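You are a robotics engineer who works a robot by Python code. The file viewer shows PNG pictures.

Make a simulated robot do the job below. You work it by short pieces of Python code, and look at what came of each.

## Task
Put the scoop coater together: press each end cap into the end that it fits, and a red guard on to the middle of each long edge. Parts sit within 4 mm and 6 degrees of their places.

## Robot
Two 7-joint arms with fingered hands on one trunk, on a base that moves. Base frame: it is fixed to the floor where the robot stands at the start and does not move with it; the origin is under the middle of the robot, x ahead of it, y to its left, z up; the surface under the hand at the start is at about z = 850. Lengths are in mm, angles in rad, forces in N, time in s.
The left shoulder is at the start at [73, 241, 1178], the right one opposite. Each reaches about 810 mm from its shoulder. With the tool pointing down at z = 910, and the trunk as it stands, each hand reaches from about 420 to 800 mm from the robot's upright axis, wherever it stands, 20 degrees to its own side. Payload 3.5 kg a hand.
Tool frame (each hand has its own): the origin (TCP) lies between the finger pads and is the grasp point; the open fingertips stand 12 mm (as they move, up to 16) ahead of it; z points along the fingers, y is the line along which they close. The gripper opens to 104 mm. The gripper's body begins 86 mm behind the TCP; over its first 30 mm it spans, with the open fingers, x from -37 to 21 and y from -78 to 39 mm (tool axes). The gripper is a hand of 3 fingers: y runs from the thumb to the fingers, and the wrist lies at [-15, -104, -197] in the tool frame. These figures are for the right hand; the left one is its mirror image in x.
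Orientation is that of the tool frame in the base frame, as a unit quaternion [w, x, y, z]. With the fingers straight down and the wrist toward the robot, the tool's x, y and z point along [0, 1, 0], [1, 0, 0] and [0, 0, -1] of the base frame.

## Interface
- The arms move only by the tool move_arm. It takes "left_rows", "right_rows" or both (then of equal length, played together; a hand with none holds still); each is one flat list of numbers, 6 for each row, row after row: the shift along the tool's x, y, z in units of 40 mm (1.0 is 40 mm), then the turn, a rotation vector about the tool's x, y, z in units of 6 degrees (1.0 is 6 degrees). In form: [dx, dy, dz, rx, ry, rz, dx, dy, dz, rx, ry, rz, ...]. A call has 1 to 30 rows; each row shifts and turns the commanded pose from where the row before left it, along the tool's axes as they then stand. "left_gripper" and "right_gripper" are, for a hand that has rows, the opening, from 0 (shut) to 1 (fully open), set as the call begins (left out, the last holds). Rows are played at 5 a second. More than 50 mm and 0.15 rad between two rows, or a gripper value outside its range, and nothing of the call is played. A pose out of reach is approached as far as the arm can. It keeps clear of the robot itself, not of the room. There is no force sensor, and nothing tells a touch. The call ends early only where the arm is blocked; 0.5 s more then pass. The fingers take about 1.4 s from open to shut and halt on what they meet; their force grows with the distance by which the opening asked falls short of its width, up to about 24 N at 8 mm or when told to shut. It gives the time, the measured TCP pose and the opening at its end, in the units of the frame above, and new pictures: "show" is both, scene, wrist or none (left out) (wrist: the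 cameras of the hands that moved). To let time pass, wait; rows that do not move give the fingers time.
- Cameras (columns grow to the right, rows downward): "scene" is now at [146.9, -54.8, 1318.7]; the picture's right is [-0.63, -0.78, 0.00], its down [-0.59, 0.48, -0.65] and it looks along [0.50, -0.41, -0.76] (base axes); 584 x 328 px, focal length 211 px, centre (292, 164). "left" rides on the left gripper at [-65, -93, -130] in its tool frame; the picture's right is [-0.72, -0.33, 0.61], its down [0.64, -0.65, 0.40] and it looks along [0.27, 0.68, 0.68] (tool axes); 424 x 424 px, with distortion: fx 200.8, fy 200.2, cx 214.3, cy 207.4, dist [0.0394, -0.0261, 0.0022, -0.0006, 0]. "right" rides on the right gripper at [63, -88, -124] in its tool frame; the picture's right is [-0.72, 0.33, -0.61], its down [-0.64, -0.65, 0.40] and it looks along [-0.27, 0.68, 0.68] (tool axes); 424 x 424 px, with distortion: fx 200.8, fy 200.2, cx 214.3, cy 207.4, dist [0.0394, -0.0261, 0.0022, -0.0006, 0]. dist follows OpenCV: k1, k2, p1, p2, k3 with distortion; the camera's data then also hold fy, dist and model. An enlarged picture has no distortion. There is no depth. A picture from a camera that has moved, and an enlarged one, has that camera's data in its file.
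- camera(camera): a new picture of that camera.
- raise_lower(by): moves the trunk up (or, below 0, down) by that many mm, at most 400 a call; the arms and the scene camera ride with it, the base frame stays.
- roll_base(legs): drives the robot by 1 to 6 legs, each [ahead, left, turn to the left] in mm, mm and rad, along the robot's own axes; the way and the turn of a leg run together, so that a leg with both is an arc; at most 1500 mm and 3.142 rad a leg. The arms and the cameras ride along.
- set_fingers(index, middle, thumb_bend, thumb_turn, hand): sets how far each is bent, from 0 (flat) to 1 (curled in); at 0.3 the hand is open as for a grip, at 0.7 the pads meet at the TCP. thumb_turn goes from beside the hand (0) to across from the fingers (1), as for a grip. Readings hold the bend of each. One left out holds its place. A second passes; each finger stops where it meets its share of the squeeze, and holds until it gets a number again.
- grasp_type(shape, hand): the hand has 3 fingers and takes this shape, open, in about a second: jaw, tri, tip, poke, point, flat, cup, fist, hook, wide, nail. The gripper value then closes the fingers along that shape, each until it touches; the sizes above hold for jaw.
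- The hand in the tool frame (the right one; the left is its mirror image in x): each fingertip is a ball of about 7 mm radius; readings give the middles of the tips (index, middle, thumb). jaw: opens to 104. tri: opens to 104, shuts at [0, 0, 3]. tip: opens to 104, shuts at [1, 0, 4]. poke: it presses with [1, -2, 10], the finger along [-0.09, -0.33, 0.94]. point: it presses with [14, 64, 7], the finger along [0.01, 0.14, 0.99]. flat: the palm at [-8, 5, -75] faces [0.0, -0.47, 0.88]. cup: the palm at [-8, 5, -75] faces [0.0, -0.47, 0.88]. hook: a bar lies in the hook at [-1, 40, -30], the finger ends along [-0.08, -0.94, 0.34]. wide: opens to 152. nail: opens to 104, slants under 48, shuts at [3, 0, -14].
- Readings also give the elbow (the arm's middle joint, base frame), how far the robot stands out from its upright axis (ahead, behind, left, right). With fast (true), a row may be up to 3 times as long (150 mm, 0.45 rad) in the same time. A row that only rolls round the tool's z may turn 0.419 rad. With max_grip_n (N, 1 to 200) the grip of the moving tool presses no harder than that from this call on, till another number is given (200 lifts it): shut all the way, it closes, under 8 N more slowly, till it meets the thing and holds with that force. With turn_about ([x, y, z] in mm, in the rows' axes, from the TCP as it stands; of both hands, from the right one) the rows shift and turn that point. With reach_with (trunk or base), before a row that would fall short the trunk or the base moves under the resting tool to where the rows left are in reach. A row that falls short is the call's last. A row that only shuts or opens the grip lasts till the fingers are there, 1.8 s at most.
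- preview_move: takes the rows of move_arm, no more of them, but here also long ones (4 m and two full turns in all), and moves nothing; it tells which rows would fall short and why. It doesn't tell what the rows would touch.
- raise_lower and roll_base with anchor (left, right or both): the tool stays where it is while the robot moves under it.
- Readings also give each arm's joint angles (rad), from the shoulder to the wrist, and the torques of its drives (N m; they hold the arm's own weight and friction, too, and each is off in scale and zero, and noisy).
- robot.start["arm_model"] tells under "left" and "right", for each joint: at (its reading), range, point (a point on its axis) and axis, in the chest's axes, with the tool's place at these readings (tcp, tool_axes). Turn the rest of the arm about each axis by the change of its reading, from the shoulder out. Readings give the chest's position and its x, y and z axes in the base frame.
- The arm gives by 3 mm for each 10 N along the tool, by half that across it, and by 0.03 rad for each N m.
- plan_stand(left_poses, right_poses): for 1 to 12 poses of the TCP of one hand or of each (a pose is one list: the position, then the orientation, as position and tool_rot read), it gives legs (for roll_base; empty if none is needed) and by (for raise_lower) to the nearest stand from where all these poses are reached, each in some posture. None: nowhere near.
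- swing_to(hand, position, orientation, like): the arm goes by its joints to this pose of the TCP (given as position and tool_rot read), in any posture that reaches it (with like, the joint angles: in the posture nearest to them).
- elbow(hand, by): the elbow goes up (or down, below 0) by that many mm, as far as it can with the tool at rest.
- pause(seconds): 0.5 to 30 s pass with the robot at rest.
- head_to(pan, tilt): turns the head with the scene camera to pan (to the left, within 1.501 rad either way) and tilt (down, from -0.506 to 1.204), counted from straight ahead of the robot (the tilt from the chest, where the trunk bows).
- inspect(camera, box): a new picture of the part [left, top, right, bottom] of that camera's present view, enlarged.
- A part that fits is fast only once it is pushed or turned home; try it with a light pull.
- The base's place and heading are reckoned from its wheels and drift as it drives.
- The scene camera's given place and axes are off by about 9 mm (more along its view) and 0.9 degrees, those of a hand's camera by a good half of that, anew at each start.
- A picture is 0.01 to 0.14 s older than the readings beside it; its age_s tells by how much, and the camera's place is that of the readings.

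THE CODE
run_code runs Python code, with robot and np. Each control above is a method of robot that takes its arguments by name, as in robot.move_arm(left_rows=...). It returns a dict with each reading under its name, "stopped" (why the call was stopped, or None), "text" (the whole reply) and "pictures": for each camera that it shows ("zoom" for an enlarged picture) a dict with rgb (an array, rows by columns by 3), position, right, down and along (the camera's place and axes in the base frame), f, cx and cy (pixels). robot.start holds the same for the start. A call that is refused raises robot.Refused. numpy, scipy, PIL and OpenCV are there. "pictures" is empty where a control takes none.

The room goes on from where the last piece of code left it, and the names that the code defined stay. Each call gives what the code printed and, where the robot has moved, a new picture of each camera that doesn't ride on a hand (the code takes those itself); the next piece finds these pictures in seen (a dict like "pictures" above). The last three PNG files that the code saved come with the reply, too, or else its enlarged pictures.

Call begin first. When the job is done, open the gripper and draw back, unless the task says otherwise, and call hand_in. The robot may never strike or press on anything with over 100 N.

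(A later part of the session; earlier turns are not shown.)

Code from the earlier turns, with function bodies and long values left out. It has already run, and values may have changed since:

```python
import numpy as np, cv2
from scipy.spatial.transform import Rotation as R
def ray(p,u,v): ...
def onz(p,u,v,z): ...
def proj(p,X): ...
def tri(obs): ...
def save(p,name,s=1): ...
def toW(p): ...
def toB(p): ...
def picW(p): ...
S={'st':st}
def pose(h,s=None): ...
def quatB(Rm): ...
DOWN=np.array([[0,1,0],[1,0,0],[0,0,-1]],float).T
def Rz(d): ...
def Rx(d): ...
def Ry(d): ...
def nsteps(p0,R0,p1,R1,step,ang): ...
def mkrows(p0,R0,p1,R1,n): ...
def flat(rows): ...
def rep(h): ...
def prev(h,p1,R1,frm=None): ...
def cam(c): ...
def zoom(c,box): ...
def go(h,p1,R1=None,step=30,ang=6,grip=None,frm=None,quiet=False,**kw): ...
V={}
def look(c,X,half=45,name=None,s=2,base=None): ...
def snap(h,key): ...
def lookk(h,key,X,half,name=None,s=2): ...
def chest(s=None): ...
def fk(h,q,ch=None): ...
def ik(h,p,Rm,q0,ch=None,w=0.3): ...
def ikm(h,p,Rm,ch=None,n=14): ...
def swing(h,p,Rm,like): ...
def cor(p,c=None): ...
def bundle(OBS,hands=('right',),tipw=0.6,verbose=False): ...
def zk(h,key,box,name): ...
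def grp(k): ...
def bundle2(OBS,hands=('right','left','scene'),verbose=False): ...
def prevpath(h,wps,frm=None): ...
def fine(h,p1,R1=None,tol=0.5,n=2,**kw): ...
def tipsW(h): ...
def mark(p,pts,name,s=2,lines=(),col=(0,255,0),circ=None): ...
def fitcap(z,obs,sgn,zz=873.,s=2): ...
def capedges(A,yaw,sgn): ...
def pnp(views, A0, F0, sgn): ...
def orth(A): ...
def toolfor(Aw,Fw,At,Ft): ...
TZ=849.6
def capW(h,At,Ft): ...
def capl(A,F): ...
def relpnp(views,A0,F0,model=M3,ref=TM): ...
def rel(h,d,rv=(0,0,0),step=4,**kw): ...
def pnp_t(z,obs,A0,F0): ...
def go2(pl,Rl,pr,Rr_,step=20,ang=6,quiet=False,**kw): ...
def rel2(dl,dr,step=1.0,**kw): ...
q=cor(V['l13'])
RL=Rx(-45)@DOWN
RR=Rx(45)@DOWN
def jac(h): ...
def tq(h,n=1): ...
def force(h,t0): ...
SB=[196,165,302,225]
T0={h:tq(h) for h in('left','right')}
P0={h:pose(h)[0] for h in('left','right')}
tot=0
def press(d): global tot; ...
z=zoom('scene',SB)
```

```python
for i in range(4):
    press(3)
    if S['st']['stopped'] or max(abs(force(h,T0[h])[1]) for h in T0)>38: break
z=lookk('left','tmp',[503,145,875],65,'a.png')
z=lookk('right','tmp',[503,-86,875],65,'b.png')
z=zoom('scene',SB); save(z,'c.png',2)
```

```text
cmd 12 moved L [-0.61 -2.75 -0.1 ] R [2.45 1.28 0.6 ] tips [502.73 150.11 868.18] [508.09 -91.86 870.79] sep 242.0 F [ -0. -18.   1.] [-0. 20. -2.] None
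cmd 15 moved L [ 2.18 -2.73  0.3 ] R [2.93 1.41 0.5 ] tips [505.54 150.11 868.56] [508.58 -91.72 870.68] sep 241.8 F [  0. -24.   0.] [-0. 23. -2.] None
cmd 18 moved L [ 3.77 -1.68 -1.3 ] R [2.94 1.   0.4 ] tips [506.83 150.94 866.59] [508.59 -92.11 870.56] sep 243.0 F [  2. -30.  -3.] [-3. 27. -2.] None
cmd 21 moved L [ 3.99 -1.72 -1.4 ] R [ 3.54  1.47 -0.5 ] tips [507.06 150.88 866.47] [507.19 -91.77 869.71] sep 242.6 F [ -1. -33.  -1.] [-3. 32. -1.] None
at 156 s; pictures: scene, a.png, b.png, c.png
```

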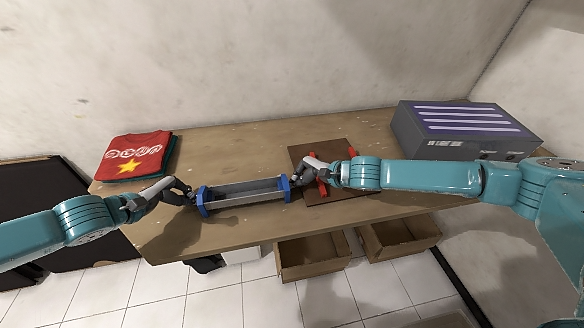

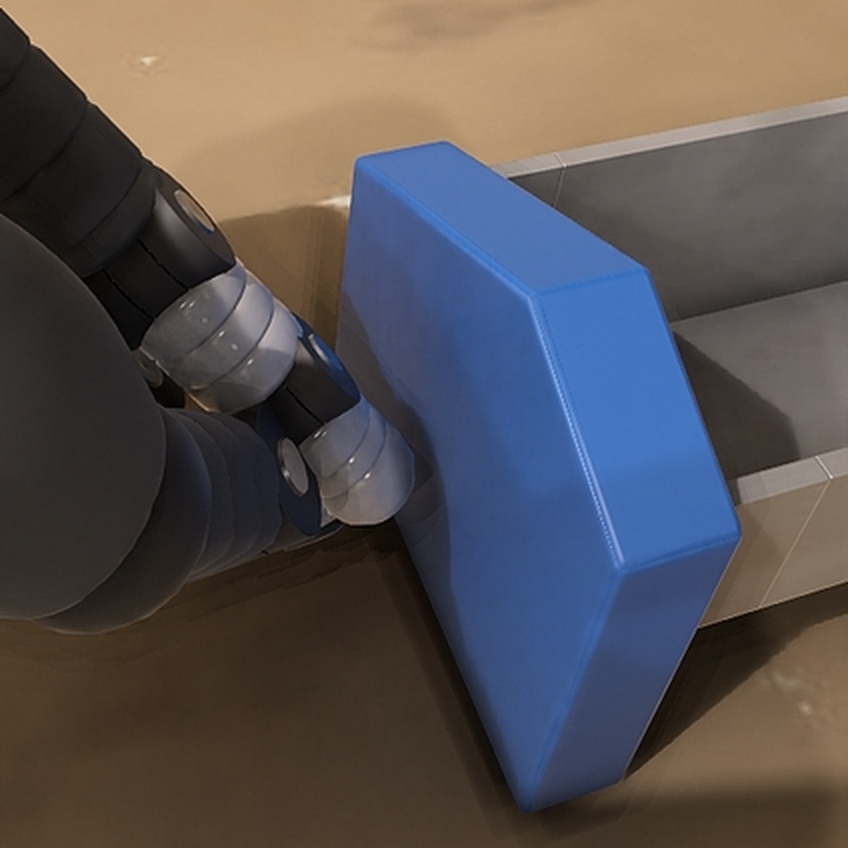

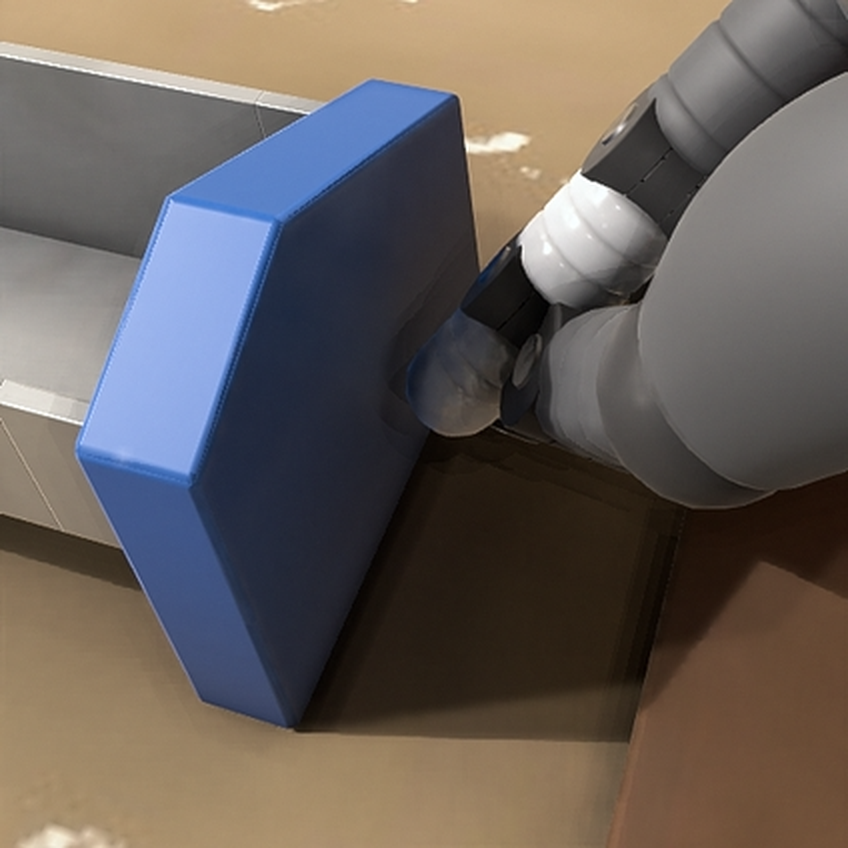

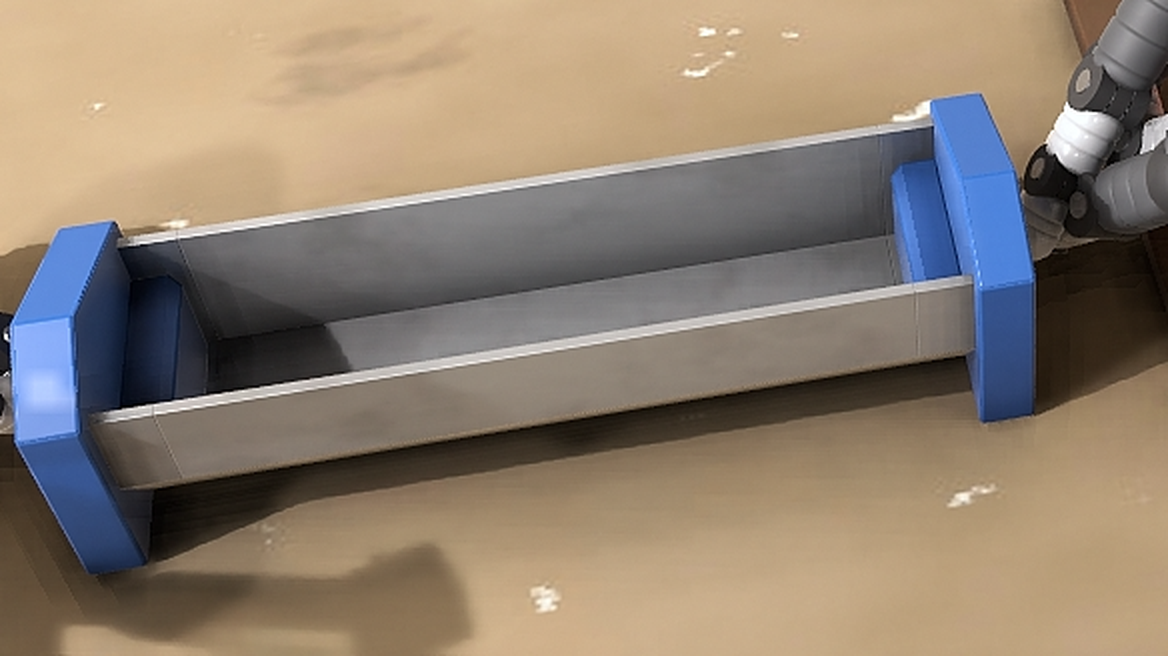

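```python
S['st']=robot.pause(seconds=1)
rel2([0,22,0],[0,-22,0],step=3)
z=zoom('scene',SB); save(z,'c.png',2)
rel2([0,10,30],[0,-10,30],step=10)
def camoff(h):
    p=cam(h); p['hand']=h; q=cor(p); pt,Rt=pose(h); return Rt.T@(q['position']-pt)
CO={h:camoff(h) for h in('left','right')}; print(CO)
def tcp_for_cam(h,c,Rm): return np.array(c,float)-Rm@CO[h]
a=tcp_for_cam('left',[420,130.5,1075],DOWN); b=tcp_for_cam('right',[420,-69.5,1075],DOWN); print(a,b)
go2([505,200,950],RL,[505,-140,950],RR,step=15,left_gripper=0.8,right_gripper=0.8)
go2(a,DOWN,b,DOWN,step=15)
z=lookk('left','l14',[495,130,885],45,'a.png'); print(cor(z)['position'])
z=lookk('right','r21',[495,-70,885],45,'b.png'); print(cor(z)['position'])
```

```text
L [508.09 155.33 867.6 ] R [510.67 -98.52 868.1 ] None
L [508.4  167.64 898.1 ] R [ 511.   -107.44  896.8 ] None
{'left': array([ -66.89,  -93.38, -132.21]), 'right': array([  63.86, -100.3 , -140.17])}
[513.38 197.39 942.79] [ 520.3  -133.36  934.83]
L [505.21 199.5  948.5 ] R [ 505.53 -139.05  949.9 ] None
L [512.34 196.87 944.6 ] R [ 520.64 -134.78  934.5 ] None
[ 418.59  129.59 1079.55]
[ 420.1   -71.06 1076.17]
at 168 s; pictures: scene, c.png, a.png, b.png
```

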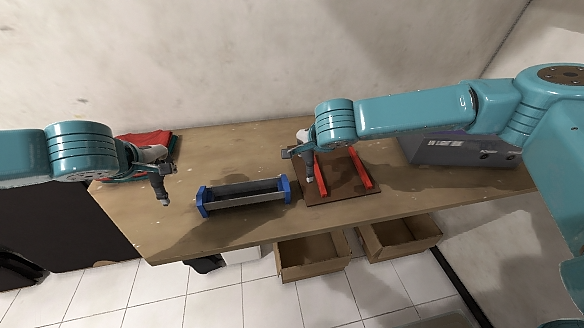

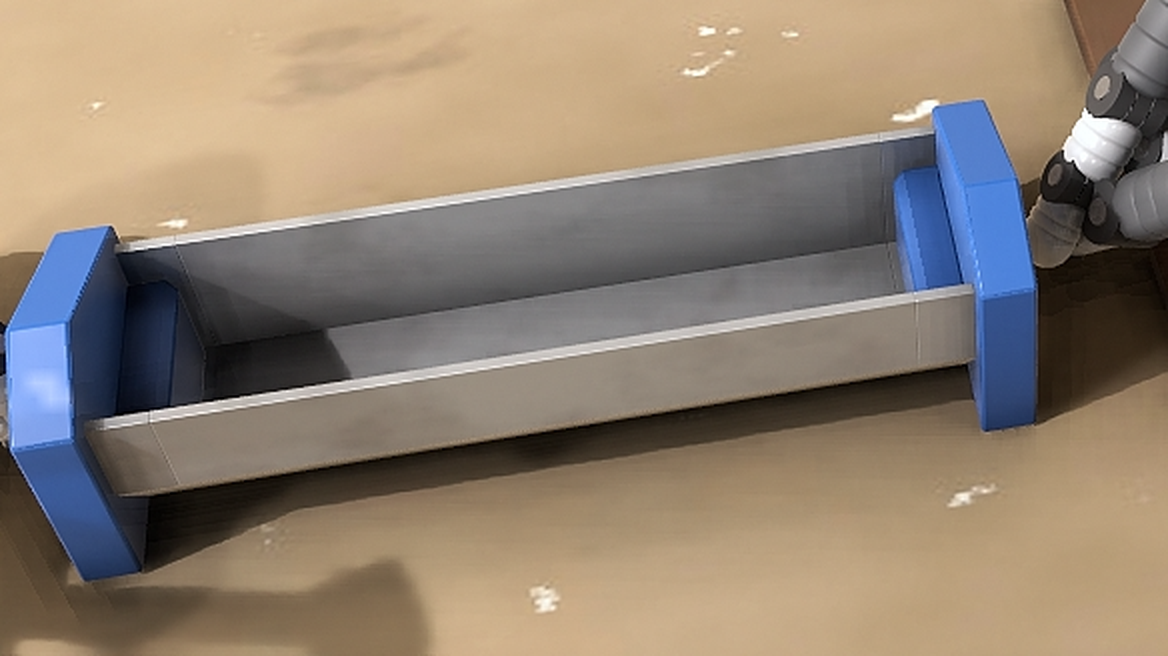

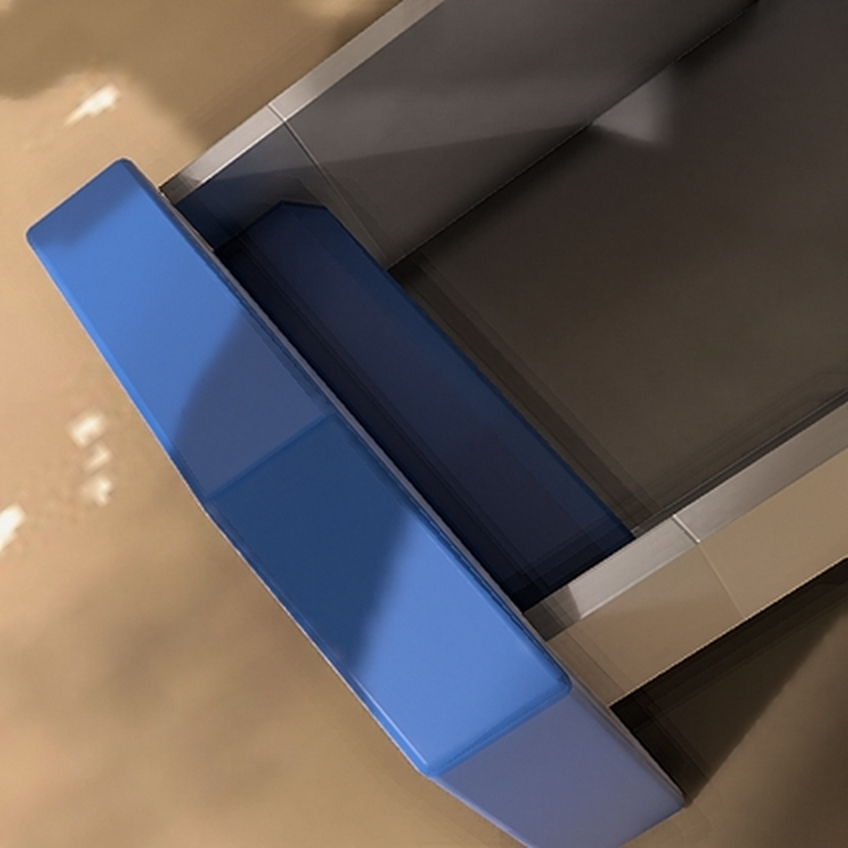

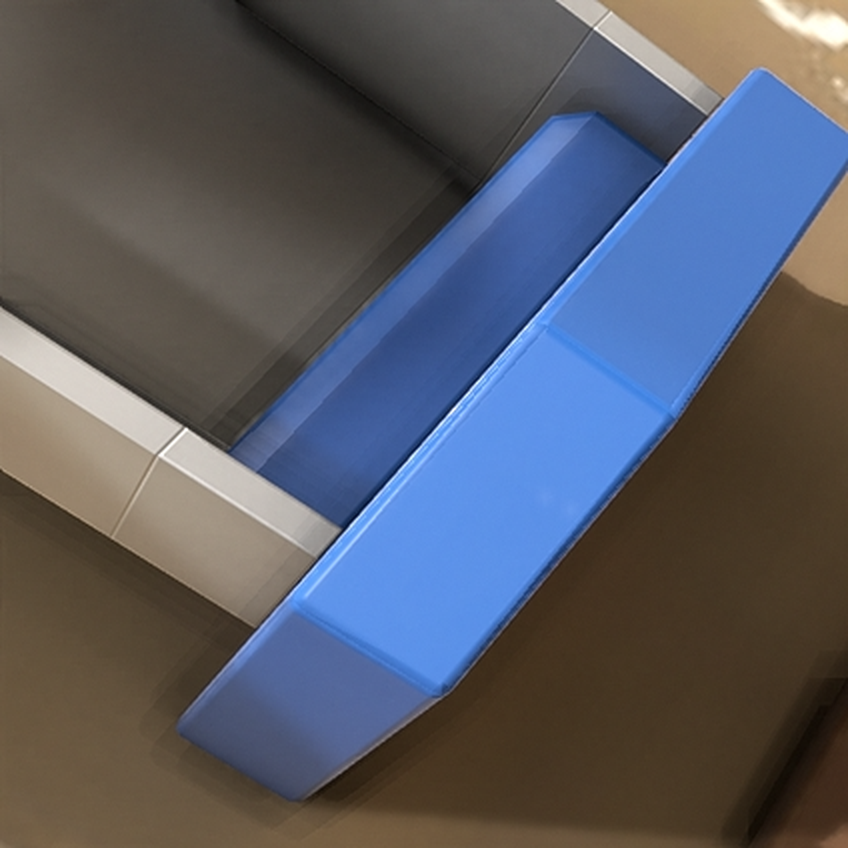

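```python
q=cor(V['l14']); El=onz(q,571/2,683/2,TZ+55.2); Cl=onz(q,126/2,159/2,TZ+45.3); print(El,onz(q,428/2,775/2,TZ+55.2),Cl,onz(q,26/2,237/2,TZ+45.3))
q=cor(V['r21']); Er=onz(q,298/2,603/2,TZ+55.2); Cr=onz(q,762/2,68/2,TZ+45.3); print(Er,onz(q,441/2,697/2,TZ+55.2),Cr)
ml=(El+Cl)/2; mr=(Er+Cr)/2; print(ml,mr)
tl=np.array([ml[0],ml[1]+7.5,871])-3.5*RL[:,2]; tr=np.array([mr[0],mr[1]-7.5,871])-3.5*RR[:,2]
go2(tl+[0,35,60],RL,tr+[0,-35,60],RR,step=15,left_gripper=0.82,right_gripper=0.82)
go2(tl+[0,18,2],RL,tr+[0,-18,2],RR,step=10)
go2(tl,RL,tr,RR,step=4)
print(tipsW('left'),tipsW('right'))
z=lookk('left','tmp',[503,140,875],75,'a.png')
z=lookk('right','tmp',[503,-80,875],75,'b.png')
z=lookk('scene','tmp',[500,28,880],38,'c.png')
```

```text
[464.78 131.97 904.8 ] [464.75 145.23 904.8 ] [533.6  131.71 894.9 ] [533.53 145.15 894.9 ]
[465.69 -72.17 904.8 ] [465.41 -85.07 904.8 ] [535.16 -72.2  894.9 ]
[499.19 131.84 899.85] [500.43 -72.19 899.85]
L [499.43 177.86 932.6 ] R [ 500.57 -116.78  934.  ] None
L [499.36 159.3  876.  ] R [499.37 -98.46 877.2 ] None
L [497.6  142.36 873.1 ] R [501.4  -81.76 873.  ] None
[[547.08 139.09 869.9 ]
 [493.86 181.56 899.88]
 [447.29 140.35 871.26]] [[ 551.57  -79.81  869.89]
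 [ 498.09 -121.75  899.31]
 [ 451.68  -79.17  871.03]]
at 175 s; pictures: scene, a.png, b.png, c.png
```

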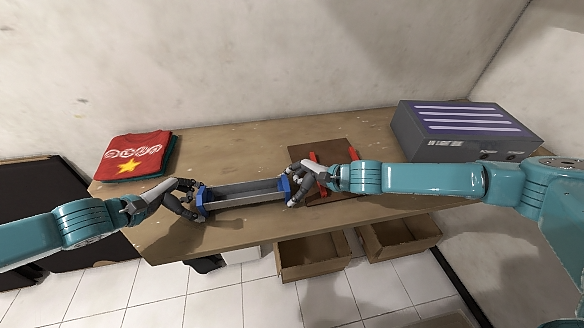

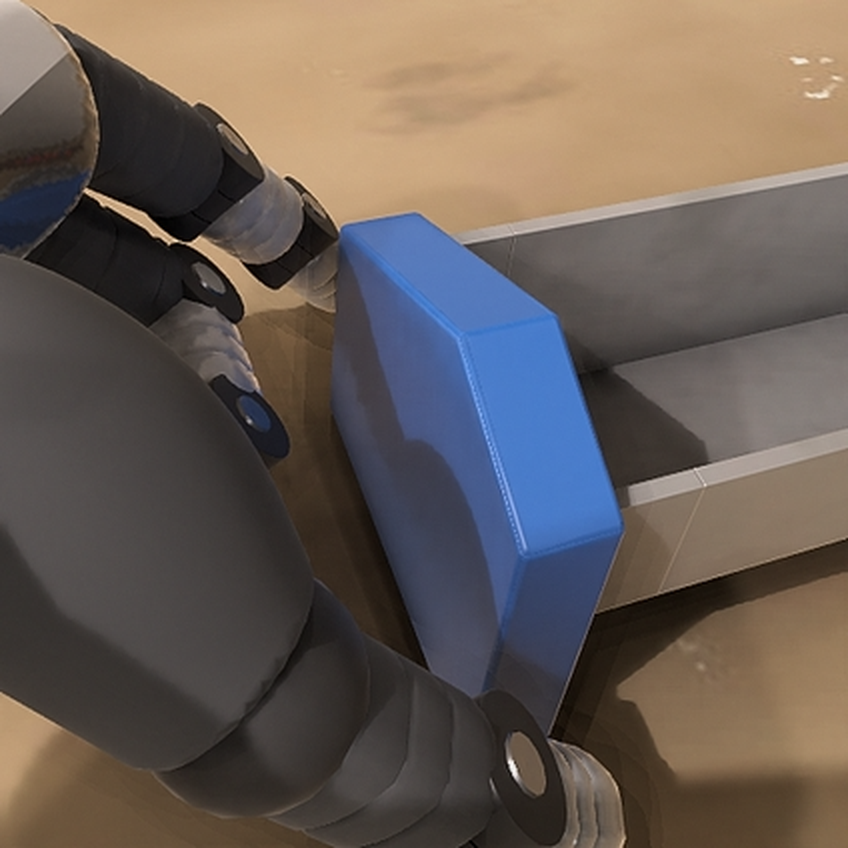

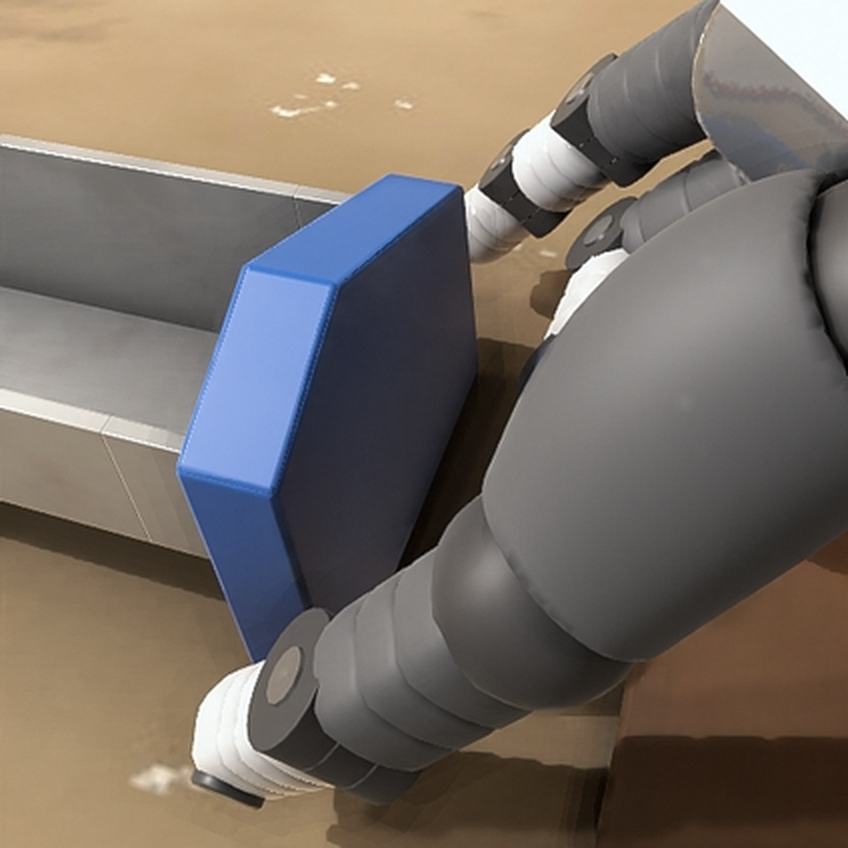

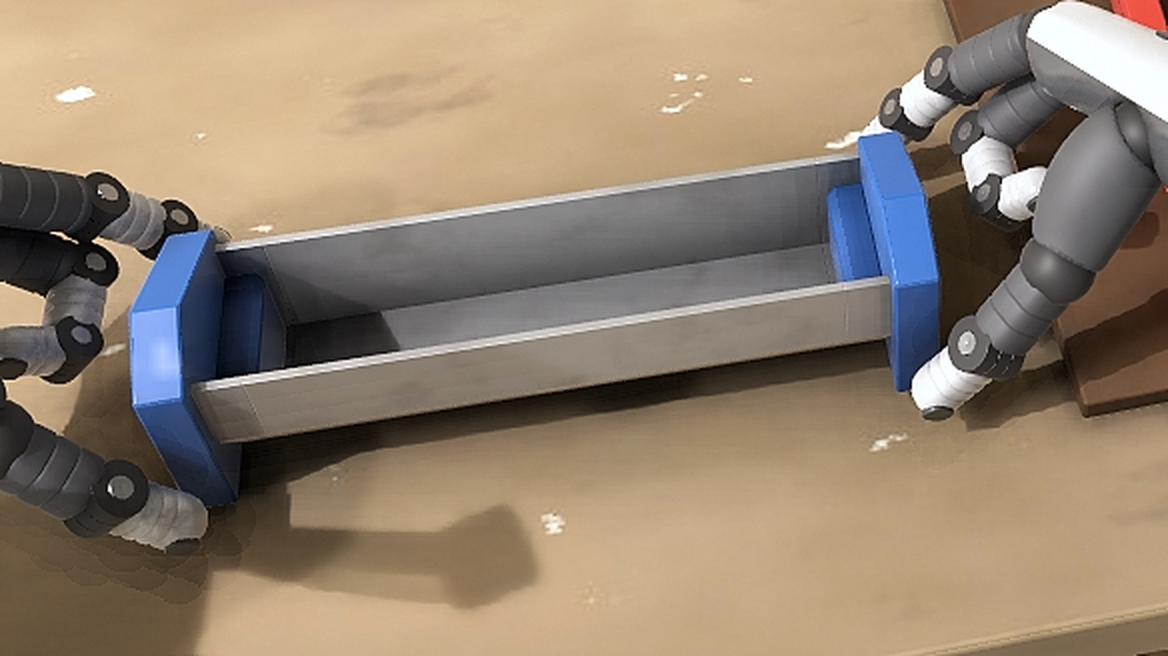

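```python
rel2([1,-1.5,0],[-0.5,1.5,0],step=2)
S['st']=robot.move_arm(left_rows=[0]*6,right_rows=[0]*6,left_gripper=0.3,right_gripper=0.3,max_grip_n=15)
print(S['st']['left_grip_width'],S['st']['right_grip_width'])
z=zoom('scene',SB); save(z,'a.png',2)
T0={h:tq(h) for h in('left','right')}; P0={h:pose(h)[0] for h in('left','right')}; tot=0
press(-1.5); press(-1.5)
z=zoom('scene',SB); save(z,'b.png',2)
```

```text
L [499.25 139.7  873.6 ] R [499.4  -81.26 873.1 ] None
65.7 65.9
cmd -1.5 moved L [-0.75  0.11  1.1 ] R [ 0.34 -0.12 -0.2 ] tips [537.23 137.13 871.04] [536.75 -77.82 869.76] sep 215.0 F [-1.  3.  1.] [ 1. -1. -0.] None
cmd -3.0 moved L [-0.5   0.69  0.9 ] R [ 1.17 -1.65 -1.7 ] tips [537.48 137.62 870.88] [537.56 -79.23 868.25] sep 216.9 F [ 0.  4. -0.] [-2. -6.  1.] None
at 178 s; pictures: scene, a.png, b.png
```

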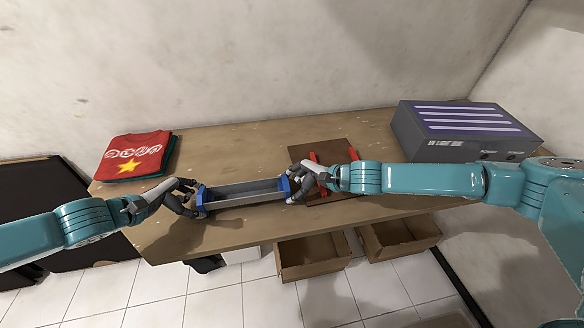

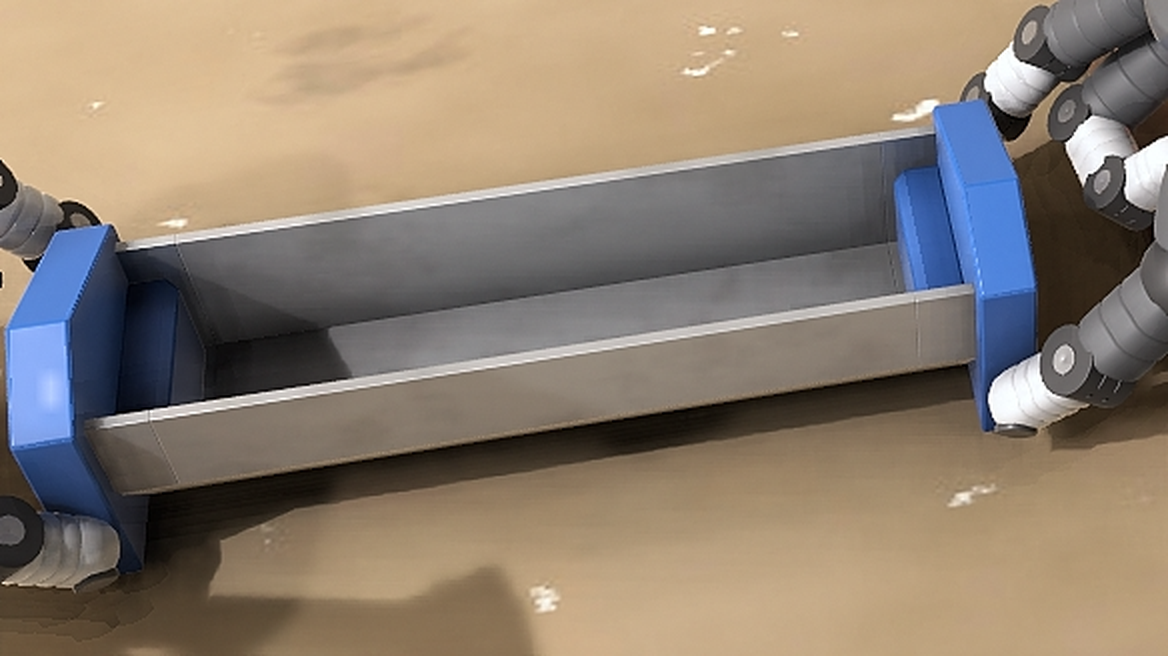

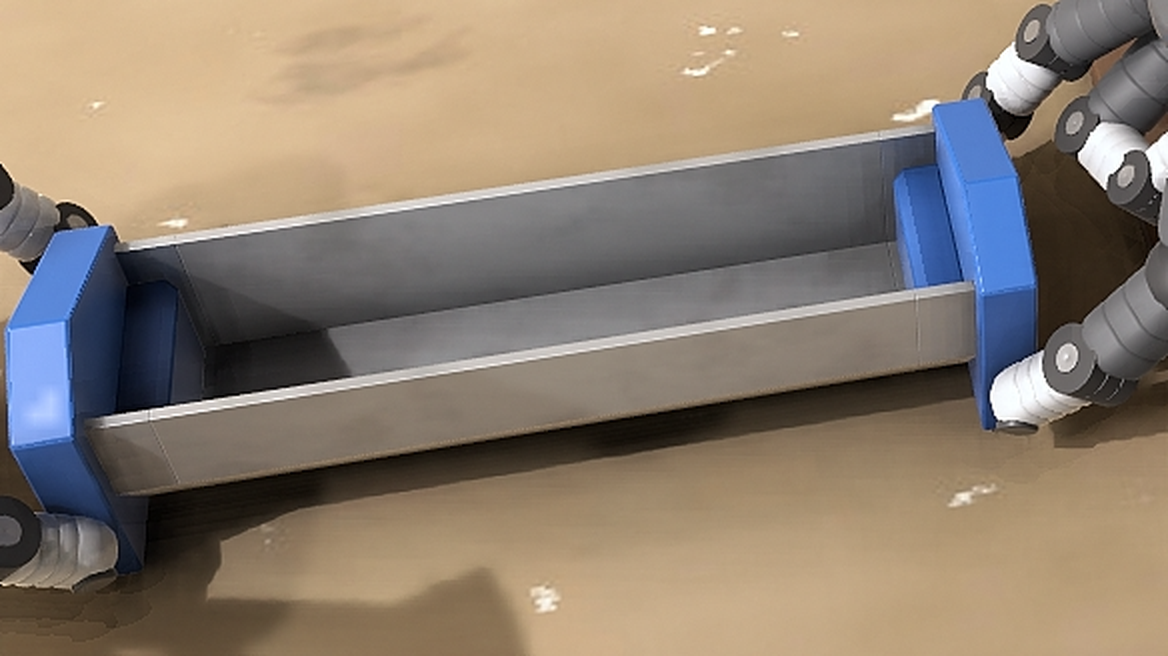

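```python
rel2([0,-3,0],[0,3,0],step=1.5)
S['st']=robot.move_arm(left_rows=[0]*6,right_rows=[0]*6,left_gripper=0.82,right_gripper=0.82)
rel2([0,22,8],[0,-22,8],step=6)
rel2([0,25,70],[0,-25,70],step=15)
go('left',[560,215,955],Rz(-40)@Rx(-25)@DOWN,step=20); rep('left')
S['st']=robot.grasp_type(shape='jaw',hand='right')
g1=np.array([544.9,-182.5,869.5]); yg1=-3.6
Rg1=Rz(90+yg1)@DOWN
go('right',g1+[0,0,90],Rg1,step=20,grip=0.3)
go('right',g1+[0,0,35],Rg1,step=12); rep('right'); print(tipsW('right'))
def guardl(c,yaw,zt=876.7):
    a=Rz(yaw)@[85,0,0]; b=Rz(yaw)@[0,6.4,0]; c=np.array([c[0],c[1],zt]); P=[c+a+b,c+a-b,c-a-b,c-a+b]; return [(P[i],P[(i+1)%4]) for i in range(4)]
p=snap('right','r22'); mark(p,list(tipsW('right')),'a.png',lines=guardl(g1,yg1))
z=lookk('scene','s11',[545,-230,875],40); mark(z,list(tipsW('right')),'b.png',lines=guardl(g1,yg1)+guardl([545.4,-316.7],-4.7))
z=lookk('left','l15',g1,62); mark(z,list(tipsW('right')),'c.png',lines=guardl(g1,yg1))
```

```text
L [499.74 139.42 873.9 ] R [501.06 -82.06 871.8 ] None
L [499.84 160.98 880.9 ] R [ 501.47 -103.59  880.4 ] None
L [498.64 188.1  951.4 ] R [ 499.42 -126.72  950.2 ] None
left at [561.23 214.9  954.8 ] err [ 1.23 -0.1  -0.2 ] rot err deg [-0.03 -0.07  0.25] grip 86.1 t 185.4
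left p [561.23 214.9  954.8 ] x [ 0.58  0.7  -0.42] y [ 0.77 -0.64  0.  ] z [-0.27 -0.33 -0.91] grip 86.1 j [1.712, 0.888, -1.719, 1.367, 2.225, -0.904, -0.337] el [ 286.  457. 1168.] stopped None
right at [ 546.14 -184.87  960.5 ] err [ 1.24 -2.37  1.  ] rot err deg [0.   0.   0.03] grip 28.8 t 190.1
right at [ 543.92 -181.22  902.4 ] err [-0.98  1.28 -2.1 ] rot err deg [ 0.    0.   -0.09] grip 28.8 t 191.5
right p [ 543.92 -181.22  902.4 ] x [-1.    0.06  0.  ] y [0.06 1.   0.  ] z [ 0.  0. -1.] grip 28.8 j [1.599, 0.742, -1.637, 1.354, 2.087, -1.042, -1.089] el [ 313. -423. 1146.] stopped None
[[ 540.14 -158.94  897.6 ]
 [ 556.28 -158.87  899.  ]
 [ 542.13 -204.36  900.2 ]]
at 192 s; pictures: scene, a.png, b.png, c.png
```

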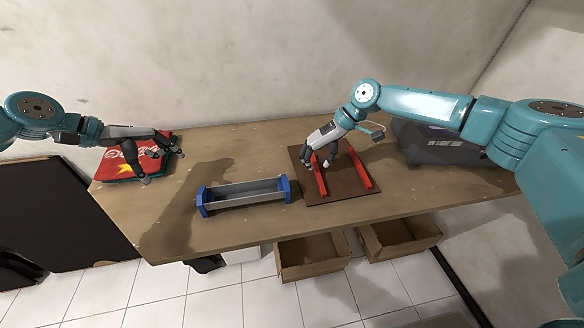

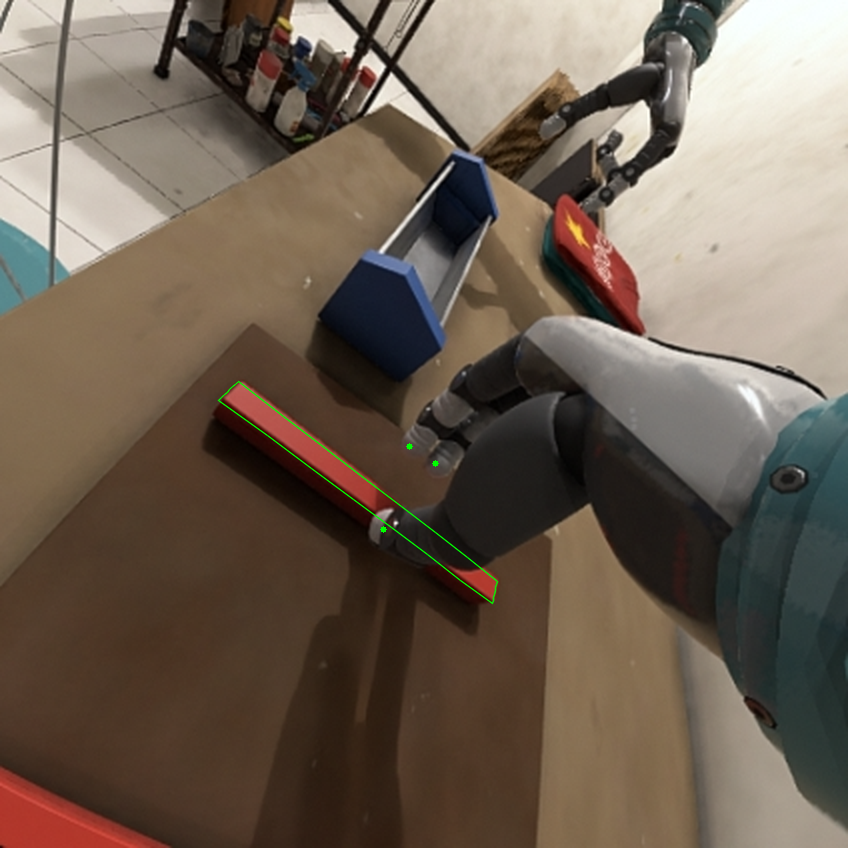

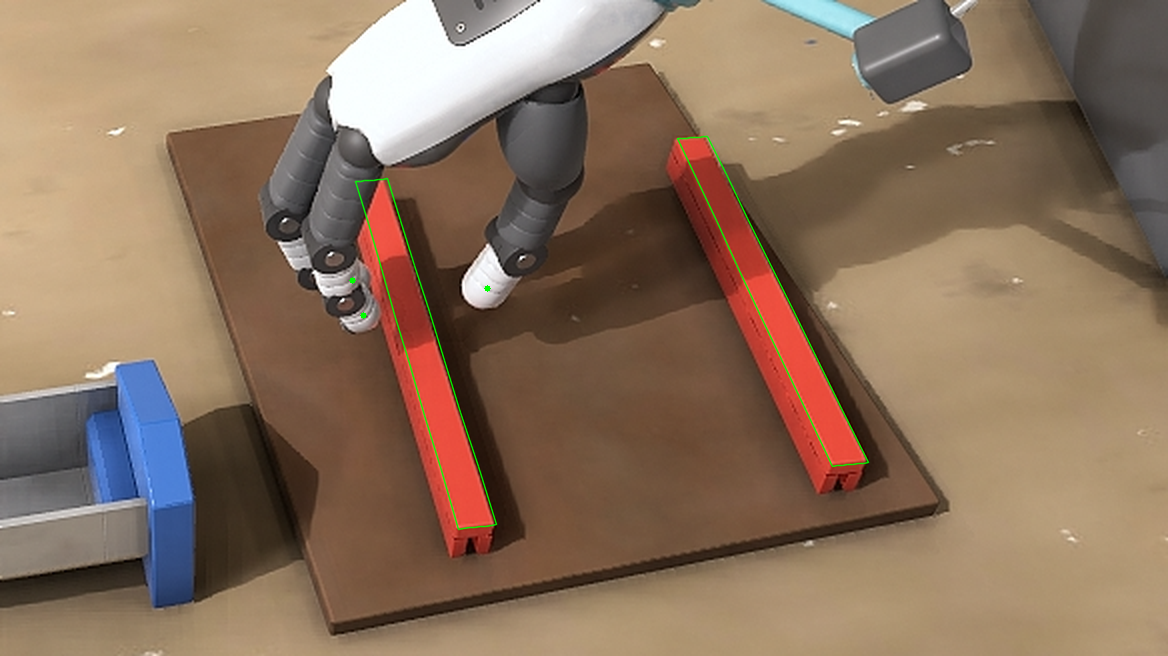

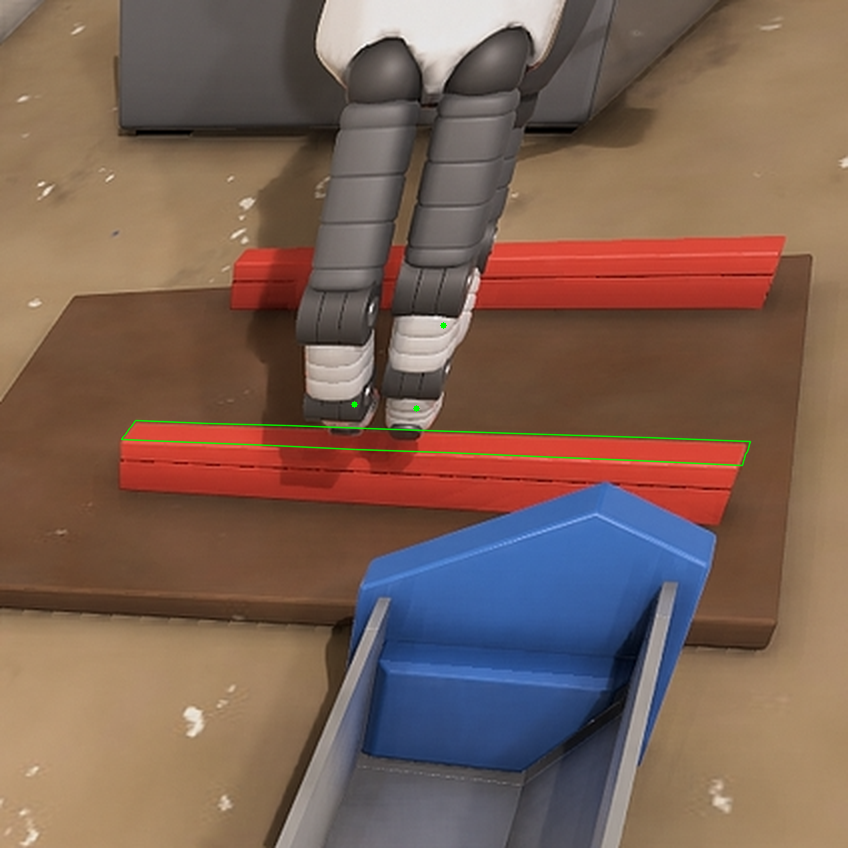

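```python
p0,_=pose('right')
go('right',[544.5,-181.8,873.3],Rg1,step=6); print(tipsW('right'))
z=lookk('left','tmp',g1,40); mark(z,list(tipsW('right')),'a.png',lines=guardl(g1,yg1))
S['st']=robot.move_arm(right_rows=[0]*6,right_gripper=0.0,max_grip_n=18); rep('right'); print(S['st']['right_fingertips'])
pg,Rg_=pose('right')
rel('right',[0,0,20],step=5); print(S['st']['right_fingertips'])
z=lookk('right','r23',pose('right')[0]+[-10,0,0],110,'b.png')
z=lookk('scene','s12',[545,-182,890],30,'c.png')
```

```text
right at [ 543.91 -181.95  875.2 ] err [-0.59 -0.15  1.9 ] rot err deg [ 0.    0.   -0.09] grip 28.8 t 193.0
[[ 540.13 -159.66  870.4 ]
 [ 556.27 -159.6   871.8 ]
 [ 542.12 -205.09  873.  ]]
right p [ 543.86 -182.17  875.2 ] x [-1.    0.06  0.  ] y [0.06 1.   0.  ] z [ 0.  0. -1.] grip 7.7 j [1.538, 0.726, -1.632, 1.318, 2.073, -1.011, -1.131] el [ 314. -419. 1133.] stopped None
[[4.9, 9.2, 4.1], [-11.6, 9.5, 4.1], [0.0, -12.8, 3.0]]
right at [ 544.64 -182.38  893.5 ] err [ 0.78 -0.2  -1.7 ] rot err deg [0. 0. 0.] grip 6.8 t 195.6
[[6.1, 9.4, 4.0], [-12.6, 10.1, 2.5], [0.0, -12.8, 3.0]]
at 196 s; pictures: scene, a.png, b.png, c.png
```

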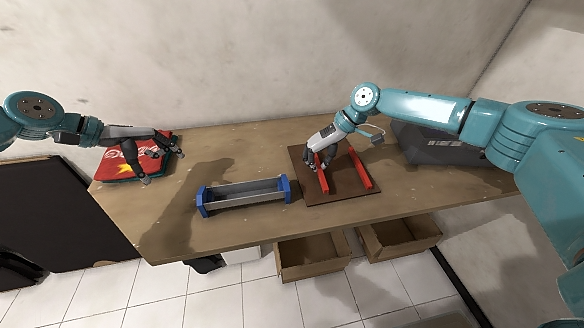

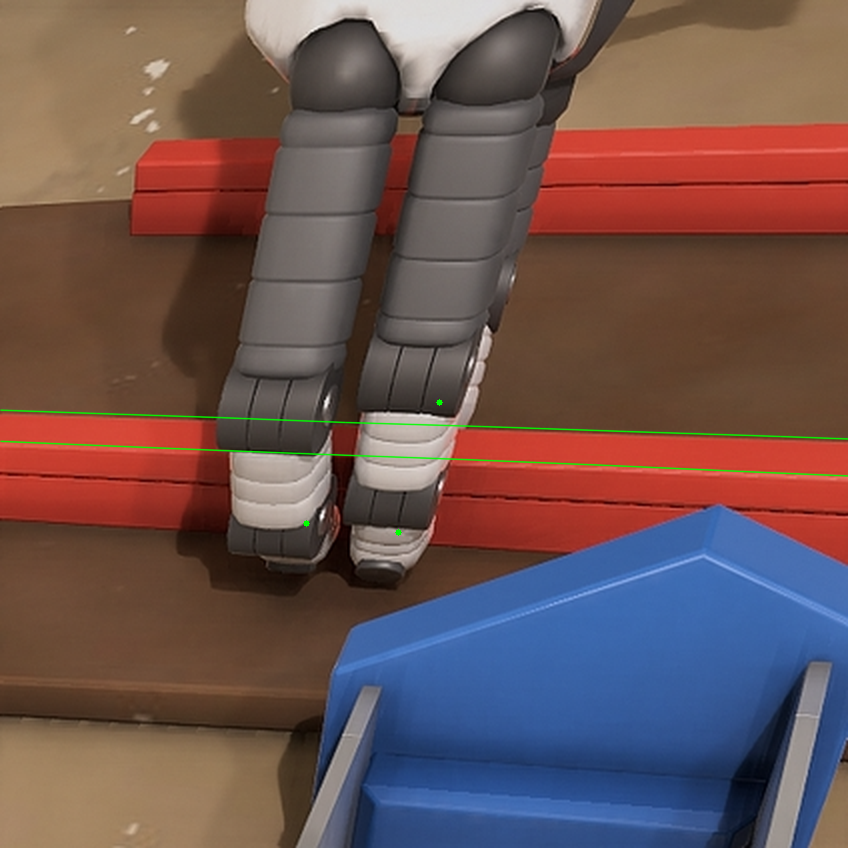

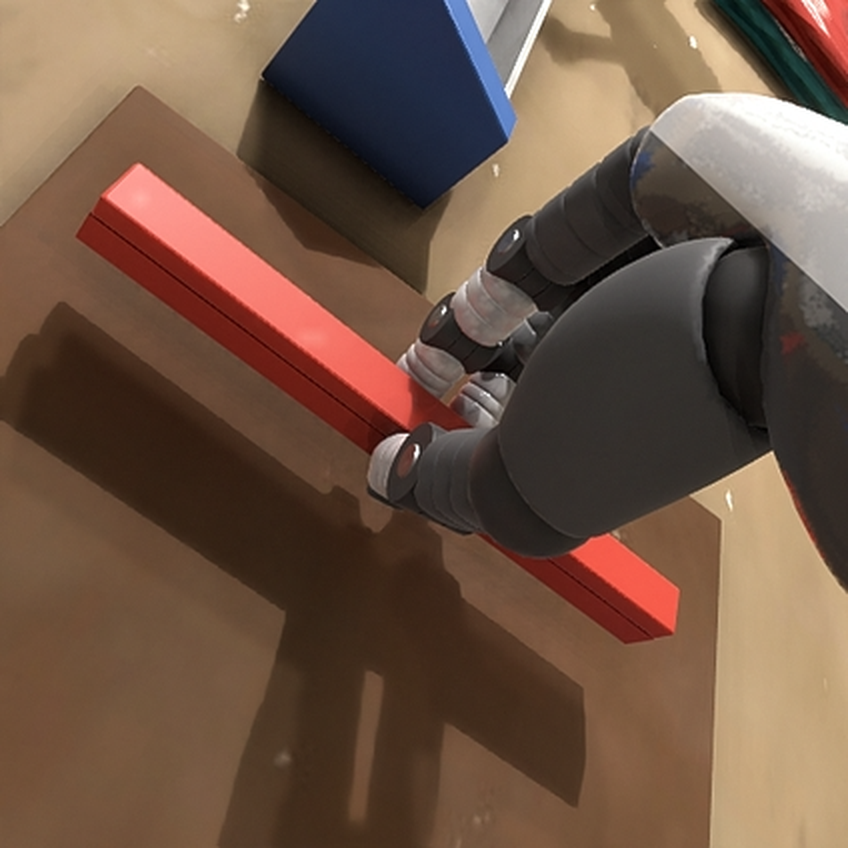

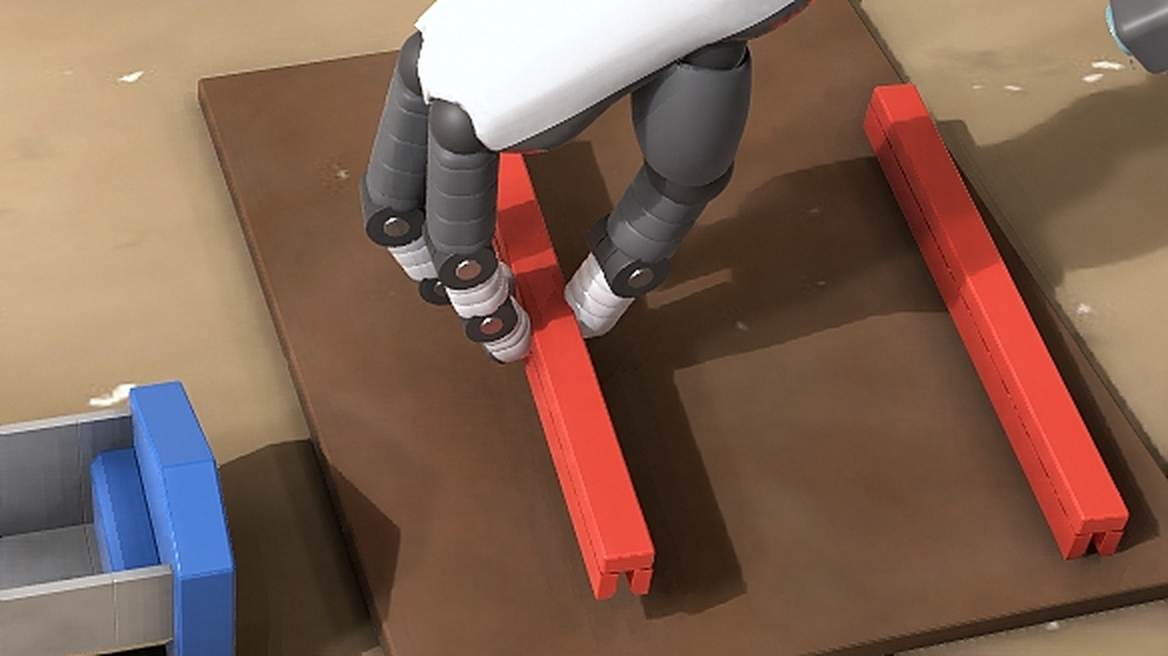

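```python
GM={}
for e,a in(('n',-85),('f',85)):
    for s_,b in(('L',6.4),('R',-6.4)):
        GM[e+s_+'t']=(a,b,0); GM[e+s_+'b']=(a,b,-16.7)
og=dict(nLt=(137,162),nRt=(102,196),nRb=(77,235),fLt=(679,590),fRt=(674,633),fRb=(628,644))
Gw,Hw=relpnp([(V['r23'],og),(V['s12'],dict(nLt=(603,558),nRt=(654,554),nLb=(597,598),nRb=(645,595)))],np.array([544.9,-182.5,896.]),Rz(yg1),model=GM)
print(Gw,np.degrees(R.from_matrix(Hw).as_rotvec()))
pt,Rt=V['r23']['tcp'],V['r23']['R']
G1t=Rt.T@(Gw-pt); H1t=orth(Rt.T@Hw); print(G1t,H1t)
HT=Rz(-90)
tg,Rtg=toolfor(np.array([529,29.8,893.4+16.7]),HT,G1t,H1t); print(tg,Rtg)
prevpath('right',[([544,-182,970],pose('right')[1]),([535,-60,970],Rz(30)@DOWN),(tg+[0,0,60],Rtg),(tg,Rtg)])
```

```text
rms 0.3563871381739345 shift [-0.71  0.58 -0.87] rot [-1.31 -1.7  -0.28] cams [[ 0.32  0.64 -0.63 -0.03  0.05  0.09]
 [-0.66  0.63 -0.13 -0.18 -0.26 -0.03]]
[ 544.19 -181.92  895.13] [-1.26 -1.74 -3.88]
[ 0.48  0.43 -1.63] [[-1.   -0.    0.03]
 [-0.    1.    0.02]
 [-0.03  0.02 -1.  ]]
[528.61  29.37 908.44] [[-0.    1.    0.02]
 [ 1.    0.    0.03]
 [ 0.03  0.02 -1.  ]]
11 every row is in reach
right fingertips at the last pose, as now bent (base frame): [[475.0, -195.0, 905.0], [471.0, -212.0, 906.0], [452.0, -195.0, 906.0]]
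at 196 s; pictures: scene
```

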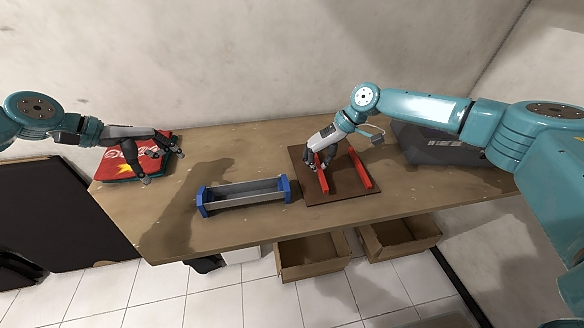

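```python
rel('right',[0,0,77],step=15)
go('right',[535,-60,970],Rz(30)@DOWN,step=20,ang=5)
go('right',tg+[0,0,55],Rtg,step=15,ang=5)
go('right',tg+[0,0,15],Rtg,step=7); rep('right')
def gl(G,H):
    E=[('nLt','fLt'),('nRt','fRt'),('nLt','nRt'),('fLt','fRt'),('nLt','nLb'),('nRt','nRb'),('fLt','fLb'),('fRt','fRb')]
    return [(G+H@np.array(GM[a]),G+H@np.array(GM[b])) for a,b in E]
G,H=capW('right',G1t,H1t); print(G)
z=lookk('right','r24',[510,50,895],125,'a.png')
z=lookk('scene','s13',[510,28,890],34,'b.png')
z=lookk('left','l16',[520,75,900],50,'c.png')
```

```text
right at [ 543.7  -183.87  971.8 ] err [-0.94 -1.5   1.3 ] rot err deg [0. 0. 0.] grip 6.8 t 197.3
right at [536.04 -58.87 968.3 ] err [ 1.04  1.13 -1.7 ] rot err deg [-0.17  0.19 -0.07] grip 6.8 t 200.1
right at [528.52  30.97 966.7 ] err [-0.09  1.6   3.26] rot err deg [-0.03 -0.28  0.08] grip 6.8 t 202.3
right at [531.24  28.18 919.4 ] err [ 2.63 -1.19 -4.04] rot err deg [0.09 0.06 0.25] grip 6.8 t 204.3
right p [531.24  28.18 919.4 ] x [-0.01  1.    0.03] y [1.   0.01 0.02] z [ 0.02  0.03 -1.  ] grip 6.8 j [1.833, 0.138, -1.915, 1.667, 0.949, -1.236, 1.744] el [ 374. -253. 1206.] stopped None
[531.63  28.61 921.06]
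at 204 s; pictures: scene, a.png, b.png, c.png
```

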